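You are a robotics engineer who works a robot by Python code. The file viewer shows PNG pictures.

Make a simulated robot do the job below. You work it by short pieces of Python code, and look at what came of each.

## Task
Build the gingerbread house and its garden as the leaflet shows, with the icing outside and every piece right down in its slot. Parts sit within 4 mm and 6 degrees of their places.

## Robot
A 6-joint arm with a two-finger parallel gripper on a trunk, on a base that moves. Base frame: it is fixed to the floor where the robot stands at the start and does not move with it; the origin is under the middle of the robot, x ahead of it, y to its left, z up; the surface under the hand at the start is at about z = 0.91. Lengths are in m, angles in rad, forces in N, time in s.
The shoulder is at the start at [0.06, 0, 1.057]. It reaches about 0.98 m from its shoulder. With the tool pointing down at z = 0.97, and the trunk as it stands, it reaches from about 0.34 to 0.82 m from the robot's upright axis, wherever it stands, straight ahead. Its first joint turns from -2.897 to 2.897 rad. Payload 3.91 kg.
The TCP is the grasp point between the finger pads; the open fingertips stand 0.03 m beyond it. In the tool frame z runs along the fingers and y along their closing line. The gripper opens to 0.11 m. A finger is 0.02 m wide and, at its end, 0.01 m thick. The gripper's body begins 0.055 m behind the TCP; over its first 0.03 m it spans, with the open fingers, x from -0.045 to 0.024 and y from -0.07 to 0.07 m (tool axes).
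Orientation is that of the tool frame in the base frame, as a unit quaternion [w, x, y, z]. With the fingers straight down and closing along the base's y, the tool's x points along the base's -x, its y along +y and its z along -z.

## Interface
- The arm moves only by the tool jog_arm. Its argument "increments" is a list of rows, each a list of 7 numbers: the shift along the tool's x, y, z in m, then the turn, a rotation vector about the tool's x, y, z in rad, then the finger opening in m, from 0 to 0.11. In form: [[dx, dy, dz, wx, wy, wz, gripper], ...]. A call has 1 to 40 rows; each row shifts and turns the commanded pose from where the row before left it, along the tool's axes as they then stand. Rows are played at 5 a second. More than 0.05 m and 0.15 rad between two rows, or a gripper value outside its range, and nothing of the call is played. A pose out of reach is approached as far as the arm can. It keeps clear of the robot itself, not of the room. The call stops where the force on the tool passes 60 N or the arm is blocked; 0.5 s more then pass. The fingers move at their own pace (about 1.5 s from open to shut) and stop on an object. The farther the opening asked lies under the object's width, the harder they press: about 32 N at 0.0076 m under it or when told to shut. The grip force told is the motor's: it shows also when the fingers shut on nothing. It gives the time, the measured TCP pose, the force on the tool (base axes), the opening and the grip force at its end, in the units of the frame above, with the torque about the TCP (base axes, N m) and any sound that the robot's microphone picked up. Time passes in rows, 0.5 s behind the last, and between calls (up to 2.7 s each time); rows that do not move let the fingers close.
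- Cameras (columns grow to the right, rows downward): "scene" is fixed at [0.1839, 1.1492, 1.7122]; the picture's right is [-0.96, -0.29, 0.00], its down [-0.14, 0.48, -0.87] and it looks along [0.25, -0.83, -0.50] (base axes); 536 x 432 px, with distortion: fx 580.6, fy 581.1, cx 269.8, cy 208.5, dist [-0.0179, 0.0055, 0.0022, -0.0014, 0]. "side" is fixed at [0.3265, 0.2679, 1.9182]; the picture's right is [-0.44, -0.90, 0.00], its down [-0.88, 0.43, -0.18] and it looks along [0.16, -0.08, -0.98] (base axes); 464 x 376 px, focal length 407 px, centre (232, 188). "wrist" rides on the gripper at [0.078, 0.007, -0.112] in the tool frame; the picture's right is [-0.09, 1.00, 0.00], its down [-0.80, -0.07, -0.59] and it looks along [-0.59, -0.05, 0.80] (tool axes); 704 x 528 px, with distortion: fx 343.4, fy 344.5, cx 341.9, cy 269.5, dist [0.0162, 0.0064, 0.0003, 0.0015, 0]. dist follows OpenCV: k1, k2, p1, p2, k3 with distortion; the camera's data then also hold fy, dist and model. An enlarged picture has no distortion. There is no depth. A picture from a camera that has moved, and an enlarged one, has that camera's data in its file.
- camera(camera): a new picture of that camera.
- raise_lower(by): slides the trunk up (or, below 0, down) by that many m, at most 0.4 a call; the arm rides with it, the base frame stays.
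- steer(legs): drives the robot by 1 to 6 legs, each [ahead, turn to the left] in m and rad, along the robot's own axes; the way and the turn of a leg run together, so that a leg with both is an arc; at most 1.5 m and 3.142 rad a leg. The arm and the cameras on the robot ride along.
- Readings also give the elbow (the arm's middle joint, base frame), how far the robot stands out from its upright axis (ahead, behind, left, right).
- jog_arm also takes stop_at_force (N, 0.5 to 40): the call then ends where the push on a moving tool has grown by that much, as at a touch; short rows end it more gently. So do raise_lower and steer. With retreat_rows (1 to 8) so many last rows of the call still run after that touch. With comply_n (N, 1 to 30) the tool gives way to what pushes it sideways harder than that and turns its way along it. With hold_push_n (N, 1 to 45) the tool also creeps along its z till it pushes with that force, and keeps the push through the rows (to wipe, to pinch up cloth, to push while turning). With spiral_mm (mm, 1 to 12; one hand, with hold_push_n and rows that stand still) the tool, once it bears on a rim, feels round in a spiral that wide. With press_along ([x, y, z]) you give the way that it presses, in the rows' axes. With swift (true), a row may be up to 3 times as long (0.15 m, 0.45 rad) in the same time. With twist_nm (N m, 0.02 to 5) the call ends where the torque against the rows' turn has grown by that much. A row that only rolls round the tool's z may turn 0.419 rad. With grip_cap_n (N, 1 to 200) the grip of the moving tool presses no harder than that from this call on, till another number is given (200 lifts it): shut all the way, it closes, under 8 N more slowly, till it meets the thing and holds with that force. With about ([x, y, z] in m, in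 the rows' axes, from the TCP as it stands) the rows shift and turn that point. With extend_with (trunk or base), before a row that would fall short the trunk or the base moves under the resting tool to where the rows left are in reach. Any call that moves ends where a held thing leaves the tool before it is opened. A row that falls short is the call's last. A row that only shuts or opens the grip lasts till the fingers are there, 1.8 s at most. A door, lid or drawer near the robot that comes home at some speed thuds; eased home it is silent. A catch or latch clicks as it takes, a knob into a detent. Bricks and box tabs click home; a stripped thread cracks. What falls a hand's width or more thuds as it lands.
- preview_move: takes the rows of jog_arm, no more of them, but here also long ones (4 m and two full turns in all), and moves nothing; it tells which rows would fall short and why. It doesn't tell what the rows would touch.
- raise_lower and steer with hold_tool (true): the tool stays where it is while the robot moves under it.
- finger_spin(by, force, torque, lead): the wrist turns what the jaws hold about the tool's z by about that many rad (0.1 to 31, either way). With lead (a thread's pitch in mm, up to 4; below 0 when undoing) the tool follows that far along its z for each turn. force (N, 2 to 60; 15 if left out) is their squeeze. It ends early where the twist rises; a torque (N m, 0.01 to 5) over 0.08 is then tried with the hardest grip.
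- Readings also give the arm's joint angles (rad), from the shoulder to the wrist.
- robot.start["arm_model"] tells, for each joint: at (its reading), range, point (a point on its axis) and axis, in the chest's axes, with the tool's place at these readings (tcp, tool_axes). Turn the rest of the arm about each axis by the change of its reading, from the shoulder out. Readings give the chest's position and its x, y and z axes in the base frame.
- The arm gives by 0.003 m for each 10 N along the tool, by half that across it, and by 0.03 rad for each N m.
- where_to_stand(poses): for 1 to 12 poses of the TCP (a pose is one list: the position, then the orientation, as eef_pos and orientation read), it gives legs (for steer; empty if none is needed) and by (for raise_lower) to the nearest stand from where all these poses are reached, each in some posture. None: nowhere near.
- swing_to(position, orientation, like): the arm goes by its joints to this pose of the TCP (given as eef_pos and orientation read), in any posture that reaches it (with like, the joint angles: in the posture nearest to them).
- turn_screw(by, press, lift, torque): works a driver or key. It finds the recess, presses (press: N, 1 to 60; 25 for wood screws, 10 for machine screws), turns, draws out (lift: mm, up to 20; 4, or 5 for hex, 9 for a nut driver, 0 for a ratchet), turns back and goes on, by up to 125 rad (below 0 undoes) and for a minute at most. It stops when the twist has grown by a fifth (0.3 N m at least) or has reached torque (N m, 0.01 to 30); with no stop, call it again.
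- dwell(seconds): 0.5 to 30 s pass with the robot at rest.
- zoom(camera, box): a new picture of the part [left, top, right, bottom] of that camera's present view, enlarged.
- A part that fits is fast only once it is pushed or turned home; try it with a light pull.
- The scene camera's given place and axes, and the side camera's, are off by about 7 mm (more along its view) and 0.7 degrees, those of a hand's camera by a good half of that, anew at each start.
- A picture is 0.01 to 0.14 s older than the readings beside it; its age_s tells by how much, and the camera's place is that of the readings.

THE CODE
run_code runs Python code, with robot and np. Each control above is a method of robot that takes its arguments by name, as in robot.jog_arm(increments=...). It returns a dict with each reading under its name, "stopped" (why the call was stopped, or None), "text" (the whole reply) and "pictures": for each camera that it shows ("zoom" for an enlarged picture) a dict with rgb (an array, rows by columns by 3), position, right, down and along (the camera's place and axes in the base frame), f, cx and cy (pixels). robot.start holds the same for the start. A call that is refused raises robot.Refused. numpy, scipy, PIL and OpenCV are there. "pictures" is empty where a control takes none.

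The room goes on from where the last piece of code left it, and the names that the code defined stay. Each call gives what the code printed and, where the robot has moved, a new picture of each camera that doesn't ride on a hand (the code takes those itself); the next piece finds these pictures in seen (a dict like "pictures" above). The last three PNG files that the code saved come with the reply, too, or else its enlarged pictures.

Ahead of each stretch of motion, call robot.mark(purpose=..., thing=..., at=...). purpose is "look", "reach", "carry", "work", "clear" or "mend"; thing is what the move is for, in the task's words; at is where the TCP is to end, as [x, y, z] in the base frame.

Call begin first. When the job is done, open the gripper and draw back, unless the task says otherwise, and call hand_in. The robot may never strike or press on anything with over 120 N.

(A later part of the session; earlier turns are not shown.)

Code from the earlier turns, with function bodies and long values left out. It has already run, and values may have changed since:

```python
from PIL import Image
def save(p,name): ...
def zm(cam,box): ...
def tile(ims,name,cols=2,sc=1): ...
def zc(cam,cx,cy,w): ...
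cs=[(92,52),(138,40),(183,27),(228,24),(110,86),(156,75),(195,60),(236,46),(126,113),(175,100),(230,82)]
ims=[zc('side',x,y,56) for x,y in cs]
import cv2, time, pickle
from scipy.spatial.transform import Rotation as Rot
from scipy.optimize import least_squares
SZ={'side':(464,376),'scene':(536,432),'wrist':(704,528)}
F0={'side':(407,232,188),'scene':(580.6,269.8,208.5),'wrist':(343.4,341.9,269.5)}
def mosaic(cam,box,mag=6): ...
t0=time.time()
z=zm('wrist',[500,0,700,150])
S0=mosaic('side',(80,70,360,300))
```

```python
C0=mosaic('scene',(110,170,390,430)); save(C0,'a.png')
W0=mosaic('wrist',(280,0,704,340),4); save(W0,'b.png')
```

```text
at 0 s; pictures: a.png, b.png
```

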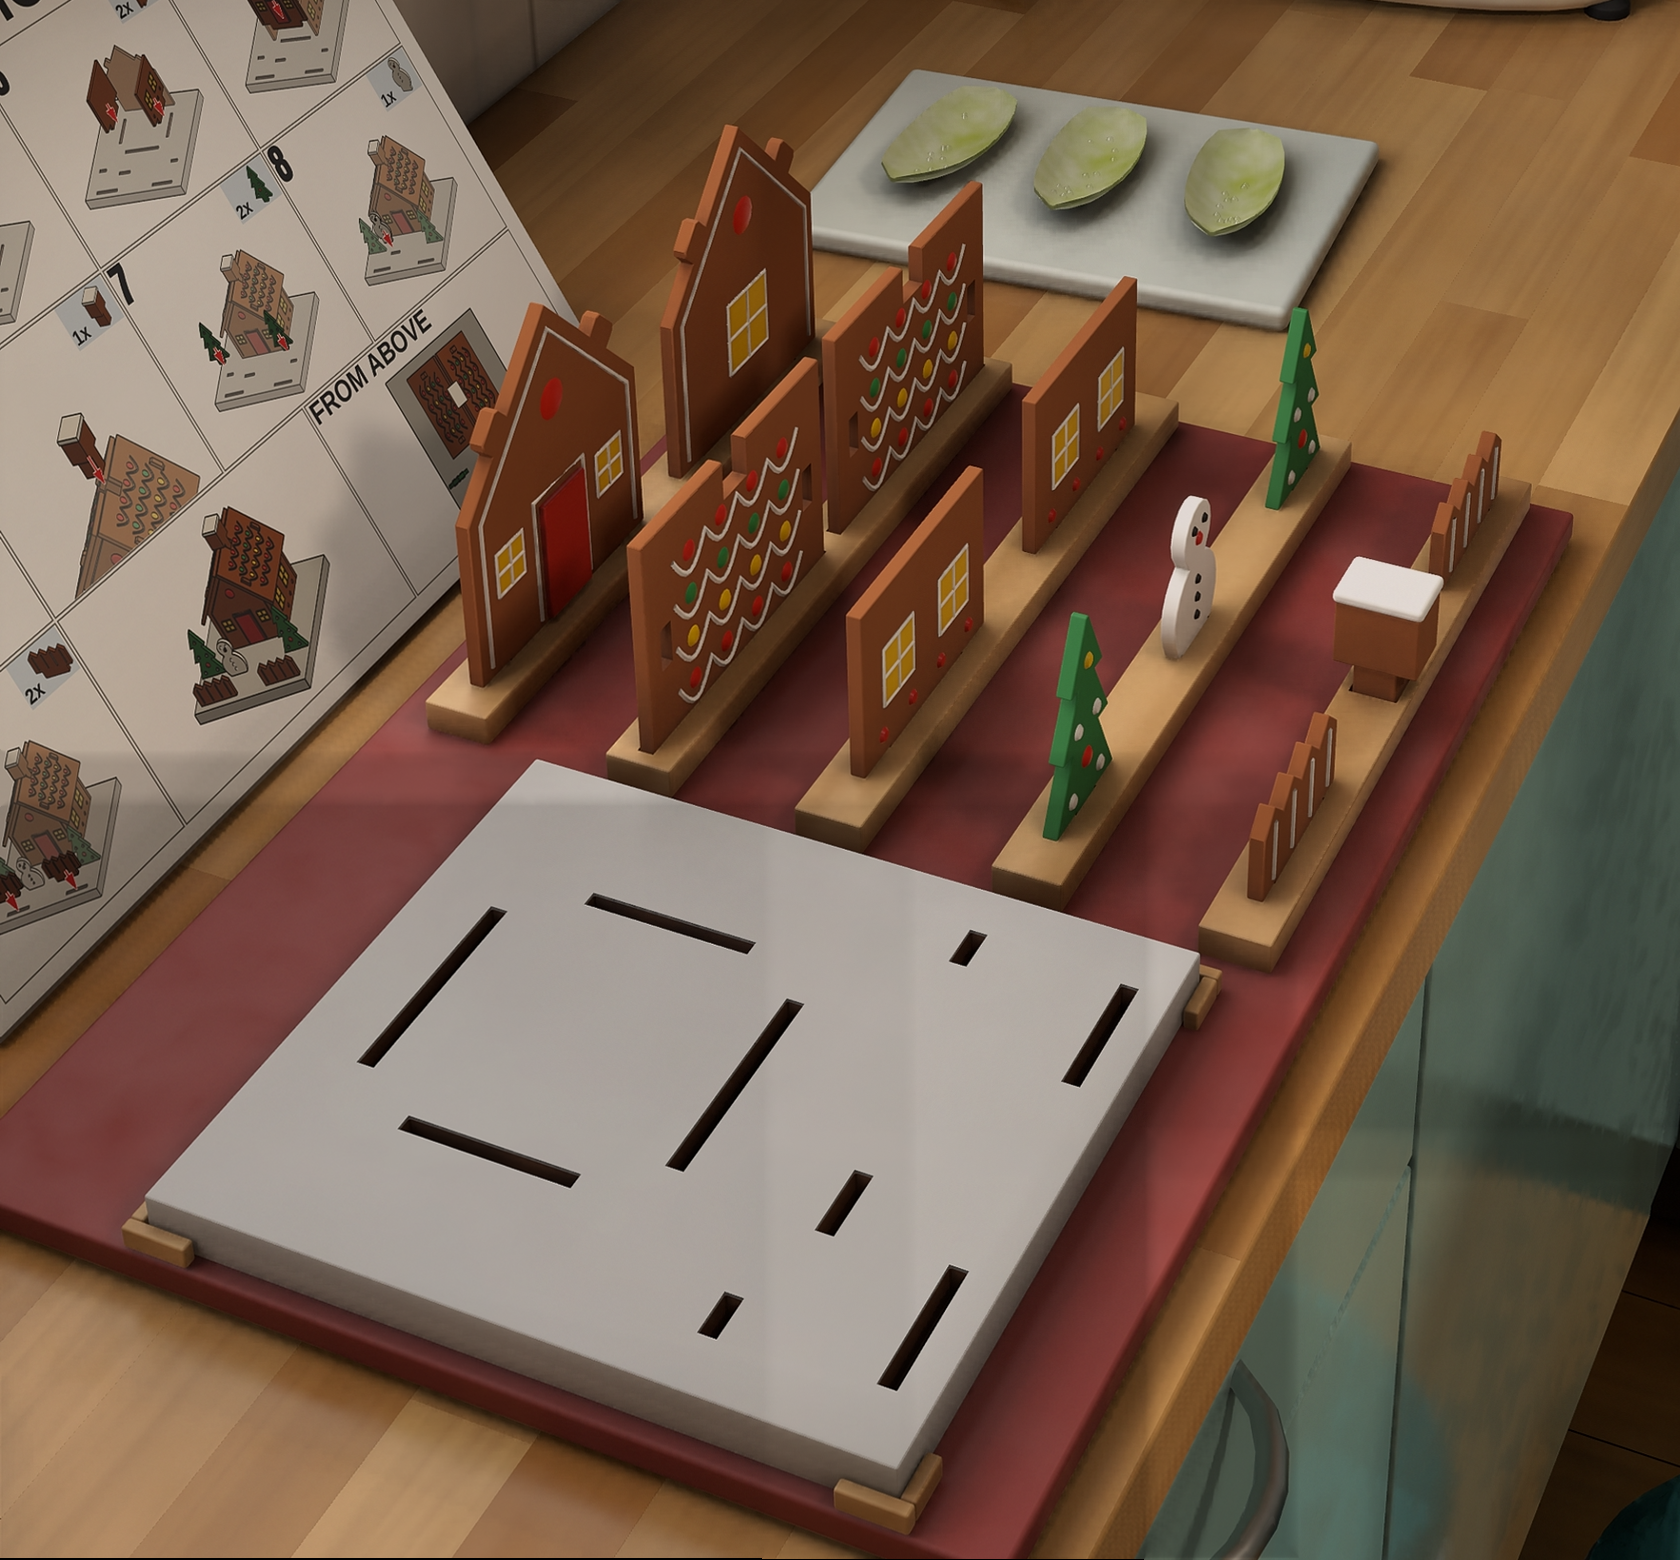

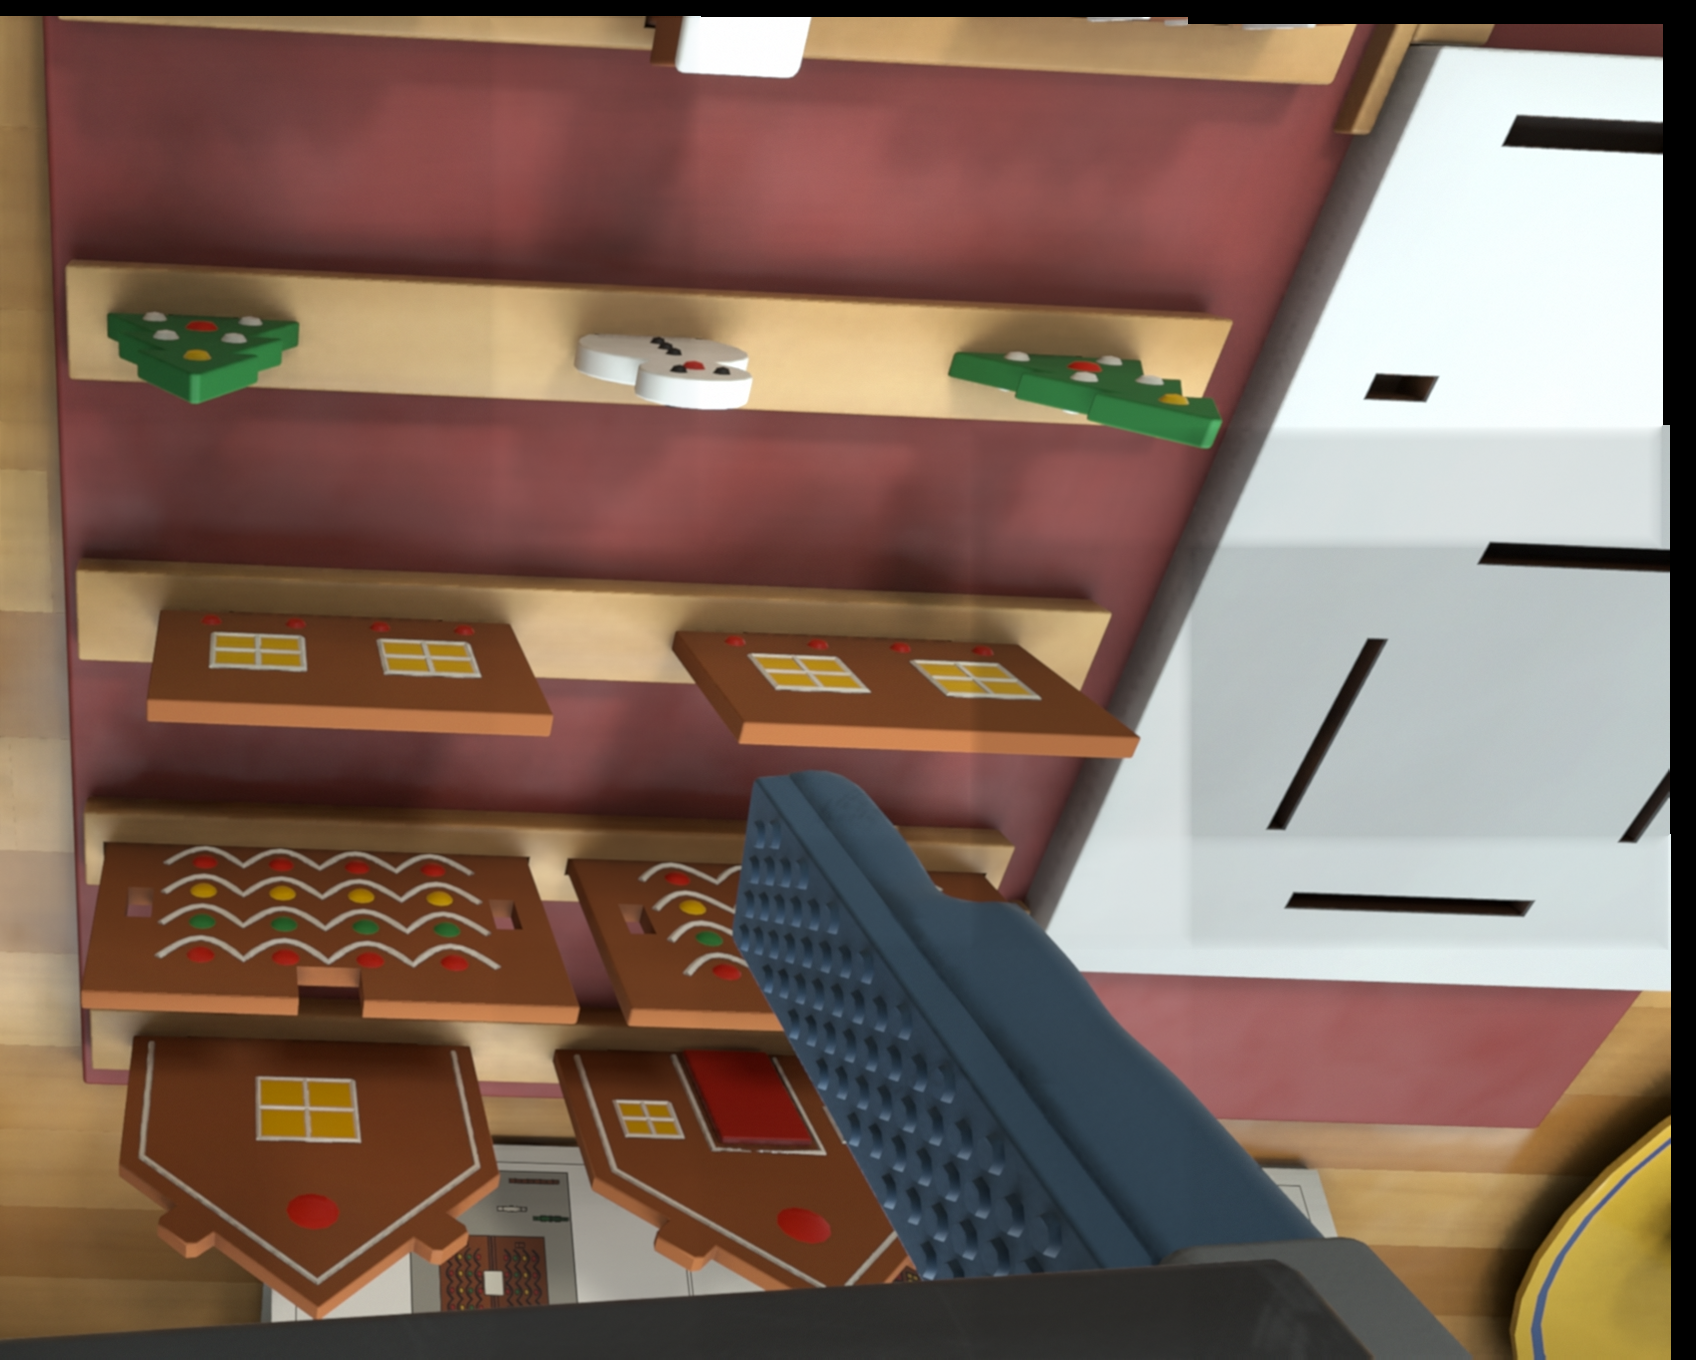

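```python
from scipy.ndimage import map_coordinates, gaussian_filter
def smooth(P,s=0.8):
    k='_sm%.1f'%s
    if k not in P: P[k]=gaussian_filter(np.asarray(P['rgb']).astype(np.float32),(s,s,0))
    return P[k]
def edge_pts(P,a,b,w=3.5,trim=0.18,step=1.5):
    im=smooth(P); a=np.array(a,float); b=np.array(b,float)
    L=np.linalg.norm(b-a); d=(b-a)/L; n=np.array([-d[1],d[0]])
    tr=min(trim*L,6)
    ts=np.linspace(tr,L-tr,max(3,min(80,int((L-2*tr)/step))))
    ss=np.arange(-w,w+1e-6,0.25)
    XY=a[None,None]+ts[:,None,None]*d+ss[None,:,None]*n
    v=np.stack([cv2.remap(im[...,c],XY[...,0].astype(np.float32),XY[...,1].astype(np.float32),cv2.INTER_CUBIC) for c in range(3)],-1)
    g=np.linalg.norm(np.gradient(gaussian_filter(v,(0,2,0)),axis=1),axis=-1)
    out=[];st=[]
    for i in range(len(ts)):
        k=np.argmax(g[i]); lo,hi=max(0,k-6),min(len(ss),k+7)
        gg=np.clip(g[i,lo:hi]-0.5*g[i,k],0,None)
        s=(gg*ss[lo:hi]).sum()/max(gg.sum(),1e-9)
        out.append(a+ts[i]*d+s*n); st.append(g[i,k])
    return np.array(out),np.array(st)
def fitline(p,dirn=None):
    p=np.array(p)
    for _ in range(3):
        c=p.mean(0)
        d=dirn if dirn is not None else np.linalg.svd(p-c)[2][0]
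        n=np.array([-d[1],d[0]]); e=(p-c)@n
        k=np.abs(e-np.median(e))<max(0.4,2.0*e.std())
        if k.sum()>=2: p=p[k]
    return np.r_[n,-n@c]
def quad(P,q):
    q=np.array(q,float)
    for it in range(2):
        ls=[]
        for i in range(4):
            a,b=q[i],q[(i+1)%4]
            pts,_=edge_pts(P,a,b,w=3.5 if it==0 else 2.5)
            L=np.linalg.norm(b-a)
            ls.append(fitline(pts,None if L>30 else (b-a)/L))
        q2=[]
        for i in range(4):
            x=np.cross(ls[i-1],ls[i]); q2.append(x[:2]/x[2])
        q=np.array(q2)
    return q
QS=dict(B=[(279,668),(469,606),(473,619),(283,683)],F=[(356,927),(550,861),(555,875),(361,941)],L=[(251,748),(265,744),(307,887),(293,891)],R=[(522,658),(536,654),(581,794),(567,798)],TL=[(254,1068),(294,1054),(298,1069),(258,1083)],SN=[(383,1059),(447,1037),(452,1052),(388,1073)],TR=[(671,925),(710,912),(715,926),(676,940)],FL=[(303,1200),(422,1159),(427,1173),(308,1215)],FR=[(627,1088),(744,1048),(749,1062),(632,1102)])
QC=dict(B=[(357,1062),(491,907),(507,911),(373,1067)],F=[(666,1166),(787,999),(804,1004),(683,1171)],L=[(398,1128),(409,1116),(581,1175),(572,1188)],R=[(584,904),(594,893),(757,942),(749,954)],TL=[(697,1334),(725,1292),(744,1297),(717,1339)],SN=[(815,1230),(855,1171),(873,1176),(833,1236)],TR=[(949,961),(970,930),(987,935),(967,966)],FL=[(877,1384),(950,1265),(969,1271),(896,1390)],FR=[(1061,1081),(1121,984),(1139,989),(1080,1087)])
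QW=dict(B=[(1525,916),(1285,908),(1294,892),(1535,901)],R=[(1284,829),(1267,828),(1369,639),(1388,639)],TR=[(1426,402),(1364,399),(1377,374),(1439,376)])
qs={k:quad(S0,v) for k,v in QS.items()}; qc={k:quad(C0,v) for k,v in QC.items()}; qw={k:quad(W0,v) for k,v in QW.items()}
def Rcam(P):
    R=np.stack([P['right'],P['down'],P['along']],1); u,_,vt=np.linalg.svd(R); return u@vt
def pose(P): return P.get('R',Rcam(P)),P.get('t',np.array(P['position']))
def ray(P,uv):
    R,t=pose(P); d=R@np.array([(uv[0]-P['cx'])/P['f'],(uv[1]-P['cy'])/P['f'],1]); return t,d/np.linalg.norm(d)
def proj(P,X,Rt=None):
    R,t=Rt if Rt is not None else pose(P); c=(np.asarray(X,float)-t)@R
    return np.stack([P['cx']+P['f']*c[...,0]/c[...,2],P['cy']+P['f']*c[...,1]/c[...,2]],-1)
def tri(obs):
    A=np.zeros((3,3));b=np.zeros(3);rs=[ray(P,uv) for P,uv in obs]
    for t,d in rs:
        M=np.eye(3)-np.outer(d,d);A+=M;b+=M@t
    X=np.linalg.solve(A,b)
    return X,max(np.linalg.norm(np.cross(X-t,d)) for t,d in rs)
np.set_printoptions(precision=4,suppress=True,linewidth=160)
for k in qs:
    for i in range(4):
        o=tri([(S0,qs[k][i]),(C0,qc[k][i])])
        print(k,i,o[0],round(o[1],4), tri([(C0,qc[k][i]),(W0,qw[k][i])]) if k in qw else '')
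```

```text
B 0 [0.6138 0.4128 0.934 ] 0.0057 (array([0.6104, 0.4168, 0.941 ]), np.float64(0.005805533336636563))
B 1 [0.6034 0.3316 0.9337] 0.0061 (array([0.5997, 0.3365, 0.9412]), np.float64(0.006043781651507933))
B 2 [0.5971 0.3324 0.9341] 0.0062 (array([0.5936, 0.337 , 0.9414]), np.float64(0.006230784445047406))
B 3 [0.6077 0.4137 0.9342] 0.0058 (array([0.6044, 0.4174, 0.9411]), np.float64(0.005970846013830563))
F 0 [0.5032 0.4272 0.9342] 0.0054 
F 1 [0.4927 0.3459 0.934 ] 0.0057 
F 2 [0.4866 0.3465 0.9339] 0.0058 
F 3 [0.497  0.4277 0.9342] 0.0054 
L 0 [0.5887 0.4362 0.9342] 0.0055 
L 1 [0.5875 0.4302 0.9344] 0.0056 
L 2 [0.5266 0.438  0.9344] 0.0054 
L 3 [0.5275 0.444  0.9342] 0.0055 
R 0 [0.5739 0.3213 0.9336] 0.006 (array([0.5705, 0.3265, 0.9411]), np.float64(0.00604033947948814))
R 1 [0.5728 0.3153 0.9338] 0.0061 (array([0.5694, 0.3205, 0.9413]), np.float64(0.006128800282430708))
R 2 [0.5118 0.3231 0.9338] 0.0058 (array([0.5092, 0.3287, 0.9413]), np.float64(0.006079905796027563))
R 3 [0.5127 0.3292 0.9336] 0.0061 (array([0.5098, 0.3348, 0.9412]), np.float64(0.006081070335610634))
TL 0 [0.4701 0.4866 0.9341] 0.005 
TL 1 [0.4678 0.4698 0.9343] 0.0051 
TL 2 [0.4615 0.4706 0.9349] 0.0053 
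TL 3 [0.4638 0.4873 0.9348] 0.0052 
SN 0 [0.4505 0.439  0.9343] 0.0052 
SN 1 [0.4471 0.4122 0.9342] 0.0053 
SN 2 [0.4408 0.4128 0.9344] 0.0054 
SN 3 [0.4444 0.4396 0.9341] 0.0052 
TR 0 [0.4477 0.3133 0.9334] 0.0057 (array([0.4455, 0.3198, 0.941 ]), np.float64(0.005828947761146642))
TR 1 [0.4455 0.2965 0.9336] 0.0058 (array([0.4433, 0.3031, 0.941 ]), np.float64(0.005848735099679459))
TR 2 [0.4393 0.2972 0.9335] 0.0058 (array([0.4372, 0.304 , 0.9412]), np.float64(0.00596500849657452))
TR 3 [0.4415 0.314  0.9335] 0.0057 (array([0.4394, 0.3205, 0.9411]), np.float64(0.0058721007231507015))
FL 0 [0.4141 0.4898 0.9345] 0.0049 
FL 1 [0.4077 0.4408 0.9346] 0.0051 
FL 2 [0.4016 0.4413 0.9344] 0.0052 
FL 3 [0.408  0.4903 0.9344] 0.005 
FR 0 [0.3969 0.3568 0.9338] 0.0054 
FR 1 [0.3906 0.3077 0.9336] 0.0056 
FR 2 [0.3844 0.3083 0.9336] 0.0057 
FR 3 [0.3908 0.3573 0.9336] 0.0054
at 0 s; pictures: none, as the robot has not moved
```

```python
qs['base']=quad(S0,[(86,667),(625,489),(820,1073),(259,1266)]); qc['base']=quad(C0,[(146,1196),(537,759),(1200,955),(898,1468)])
ex={}
ex['W1']=[quad(S0,[(793,654),(1046,569),(1051,583),(798,669)]),quad(C0,[(846,613),(969,465),(983,469),(861,618)]),quad(W0,[(1130,757),(738,742),(744,723),(1140,738)])]
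ex['W2']=[None,quad(C0,[(1022,398),(1124,276),(1137,280),(1036,402)]),quad(W0,[(549,735),(147,720),(148,701),(553,716)])]
free=[]
for k,v in ex.items():
    for i in range(4): free.append([None if q is None else q[i] for q in v])
# candies / window crosses
free+=[[(1167,127),(742.5,215),(313,1211)],[(796.5,249),(551.5,399),(804,1225)],[(1157,179.5),(747.5,322.5),(308,1109)],[(887.5,266.5),(609,463),(648.5,1119)]]
cams0=[S0,C0,W0]
names=list(QS.keys())+['base']
def unpack(x):
    cams=[(Rot.from_rotvec(x[6*i:6*i+3]).as_matrix()@Rcam(P),P['position']+x[6*i+3:6*i+6]) for i,P in enumerate(cams0)]
    th,z=x[18:20]; sl=x[20:20+4*len(names)].reshape(-1,4); pts=x[20+4*len(names):].reshape(-1,3)
    return cams,th,z,sl,pts
def Rz(a): return Rot.from_rotvec([0,0,a]).as_matrix()
def Rx(a): return Rot.from_rotvec([a,0,0]).as_matrix()
def Ry(a): return Rot.from_rotvec([0,a,0]).as_matrix()
SG=np.array([[1,1],[1,-1],[-1,-1],[-1,1]])
def res(x,split=False):
    cams,th,z,sl,pts=unpack(x); r=[]
    for k,s in zip(names,sl):
        X=np.c_[s[:2]+SG*s[2:]/2,np.full(4,z)]@Rz(th).T
        for P,c,q in zip(cams0,cams,(qs,qc,qw)):
            if k in q: r.append(((proj(P,X,c)-q[k])/0.4).ravel())
    for X,o in zip(pts,free):
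        for P,c,uv in zip(cams0,cams,o):
            if uv is not None: r.append((proj(P,X,c)-uv)/0.5)
    r=np.concatenate(r)
    sig=np.array([.007]*3+[.005]*3+[.007]*3+[.005]*3+[.004]*3+[.0025]*3)
    if split: return r
    return np.r_[r,x[:18]/sig]
th=-0.128
sl=[]
for k in names:
    X=np.array([tri([(S0,qs[k][i]),(C0,qc[k][i])])[0] for i in range(4)])@Rz(th)
    sl.append(np.r_[X.mean(0)[:2],np.ptp(X,axis=0)[:2]])
pts=[tri([(P,uv) for P,uv in zip(cams0,o) if uv is not None])[0] for o in free]
x0=np.r_[np.zeros(18),th,0.934,np.ravel(sl),np.ravel(pts)]
s=least_squares(res,x0,x_scale=1e-3,loss='soft_l1',f_scale=2)
cams,th,z,sl,pts=unpack(s.x)
print(s.x[:18].reshape(3,6),np.degrees(th),z,res(s.x,True).std(),np.abs(res(s.x,True)).max())
o=(sl[0,:2]+sl[1,:2])/2
for k,v in zip(names,sl): print(k,(v[:2]-o)*1000,v[2:]*1000)
print(((pts@Rz(th))-np.r_[o,z])*1000)
print(Rz(th)@np.r_[o,z])
tile([zc('side',335,140,90),zc('scene',320,125,100),zc('side',375,130,120),zc('scene',335,75,130)],'a.png',2,1.4)
```

```text
[[ 0.0091  0.0015 -0.0029  0.0006 -0.0022 -0.0006]
 [-0.0041 -0.0093  0.0037  0.0013  0.0009  0.0003]
 [ 0.0043 -0.0031  0.0009 -0.0005  0.0003  0.0001]] -7.392648288881727 0.9472287886673022 0.7573233495435632 3.092101672467379
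B [55.2324  0.0349] [ 5.9813 81.0368]
F [-55.2324  -0.0349] [ 6.1552 81.1195]
L [ 0.0088 57.2743] [61.0127  6.1895]
R [ -0.0433 -57.3105] [60.8947  6.0745]
TL [-95.4069  86.3835] [ 6.2426 16.805 ]
SN [-108.4361   32.1297] [ 6.1634 26.8612]
TR [-95.3671 -86.4134] [ 6.0725 16.7208]
FL [-150.6232   66.281 ] [ 6.1676 48.9873]
FR [-150.5932  -66.3484] [ 6.1303 48.9181]
base [-40.2305   0.1255] [250.5451 230.8898]
[[ -17.0256 -158.269    63.3503]
 [ -17.0836 -260.378    63.498 ]
 [ -22.7771 -260.1545   63.4831]
 [ -22.6991 -157.9382   63.3518]
 [ -17.1378 -308.7853   63.5096]
 [ -17.3004 -410.7594   63.9074]
 [ -22.8058 -410.4738   63.5488]
 [ -22.6989 -308.5697   63.3342]
 [ 127.1907 -359.5667   85.0166]
 [ 127.2862 -209.0718   84.855 ]
 [ 126.6072 -359.2782   35.2685]
 [ 126.8774 -245.0894   35.1232]]
[0.5525 0.3854 0.9472]
at 0 s; pictures: a.png
```

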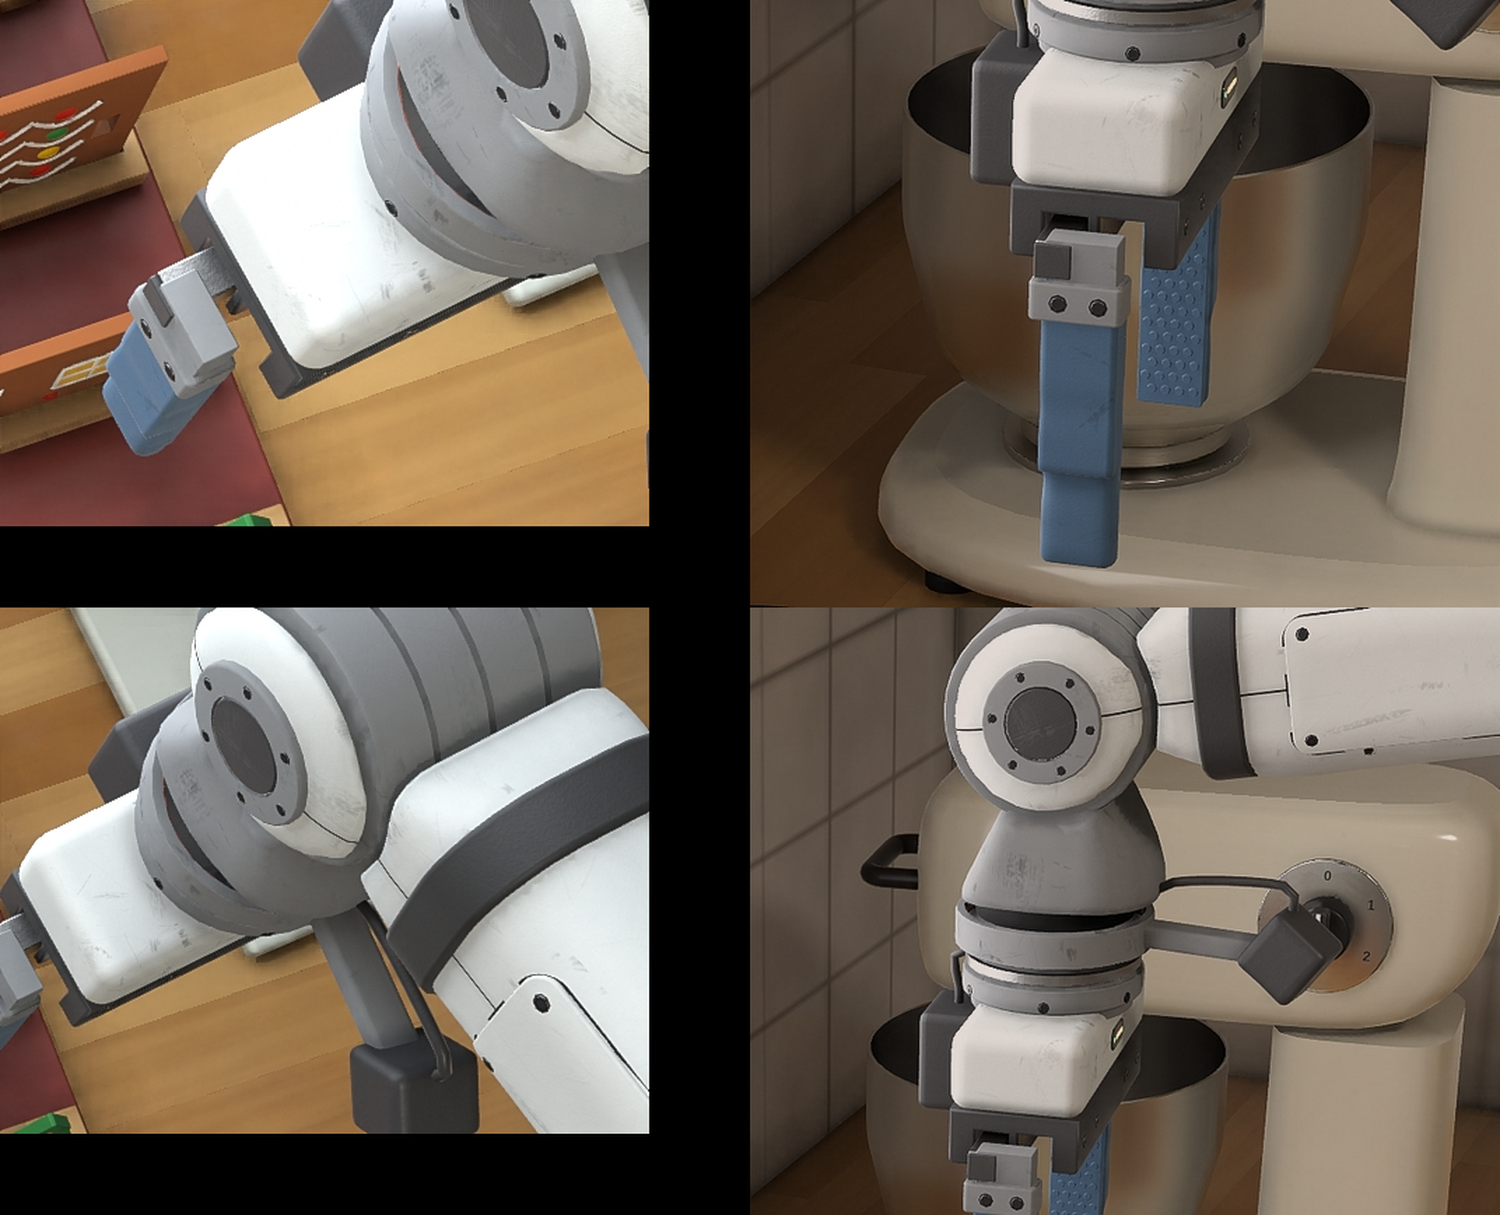

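```python
TH=th; OK_=Rz(th)@np.r_[o,z]; RK=Rz(th)
for P,c in zip(cams0,cams): P['R']=RK.T@c[0]; P['t']=RK.T@(c[1]-OK_)
def ortho(P,org,u,v,ur,vr,res=6,grid=10):
    # mm units in kit frame
    us=np.arange(ur[0],ur[1],1/res); vs=np.arange(vr[1],vr[0],-1/res)
    X=(np.array(org,float)+us[None,:,None]*np.array(u,float)+vs[:,None,None]*np.array(v,float))/1000
    uv=proj(P,X).astype(np.float32)
    im=cv2.remap(np.asarray(P['rgb']).astype('uint8'),uv[...,0],uv[...,1],cv2.INTER_CUBIC)
    if grid:
        ov=im.copy()
        for a in np.arange(np.ceil(ur[0]/grid)*grid,ur[1],grid):
            x=int(round((a-ur[0])*res)); cv2.line(ov,(x,0),(x,im.shape[0]),(0,255,255),1)
        for a in np.arange(np.ceil(vr[0]/grid)*grid,vr[1],grid):
            y=int(round((vr[1]-a)*res)); cv2.line(ov,(0,y),(im.shape[1],y),(0,255,255),1)
        im=cv2.addWeighted(ov,0.3,im,0.7,0)
        for a in np.arange(np.ceil(ur[0]/grid)*grid,ur[1],grid):
            cv2.putText(im,'%d'%a,(int((a-ur[0])*res)+2,12),0,0.4,(0,255,255),1)
        for a in np.arange(np.ceil(vr[0]/grid)*grid,vr[1],grid):
            cv2.putText(im,'%d'%a,(2,int((vr[1]-a)*res)-2),0,0.4,(0,255,255),1)
    return im
EX,EY,EZ=np.eye(3)
tile([ortho(C0,(127.2,-209,0),-EY,EZ,(-75,75),(-20,125)),ortho(W0,(127.2,-359.3,0),-EY,EZ,(-75,75),(-20,125))],'a.png')
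tile([ortho(C0,(52.2,-209,0),-EY,EZ,(-80,80),(-20,100),5),ortho(W0,(52.2,-359.3,0),-EY,EZ,(-80,80),(-20,100),5),ortho(S0,(52.2,-209,0),-EY,EZ,(-80,80),(-20,100),5),ortho(C0,(52.2,-359.3,0),-EY,EZ,(-80,80),(-20,100),5)],'b.png')
tile([ortho(C0,(-97.8,-284,0),-EY,EZ,(-160,160),(-20,90),5),ortho(C0,(-172.9,-284,0),-EY,EZ,(-160,160),(-20,60),5),ortho(S0,(0,-284,0),-EY,EX,(-160,160),(-200,-70),5)],'c.png',1)
```

```text
at 0 s; pictures: a.png, b.png, c.png
```

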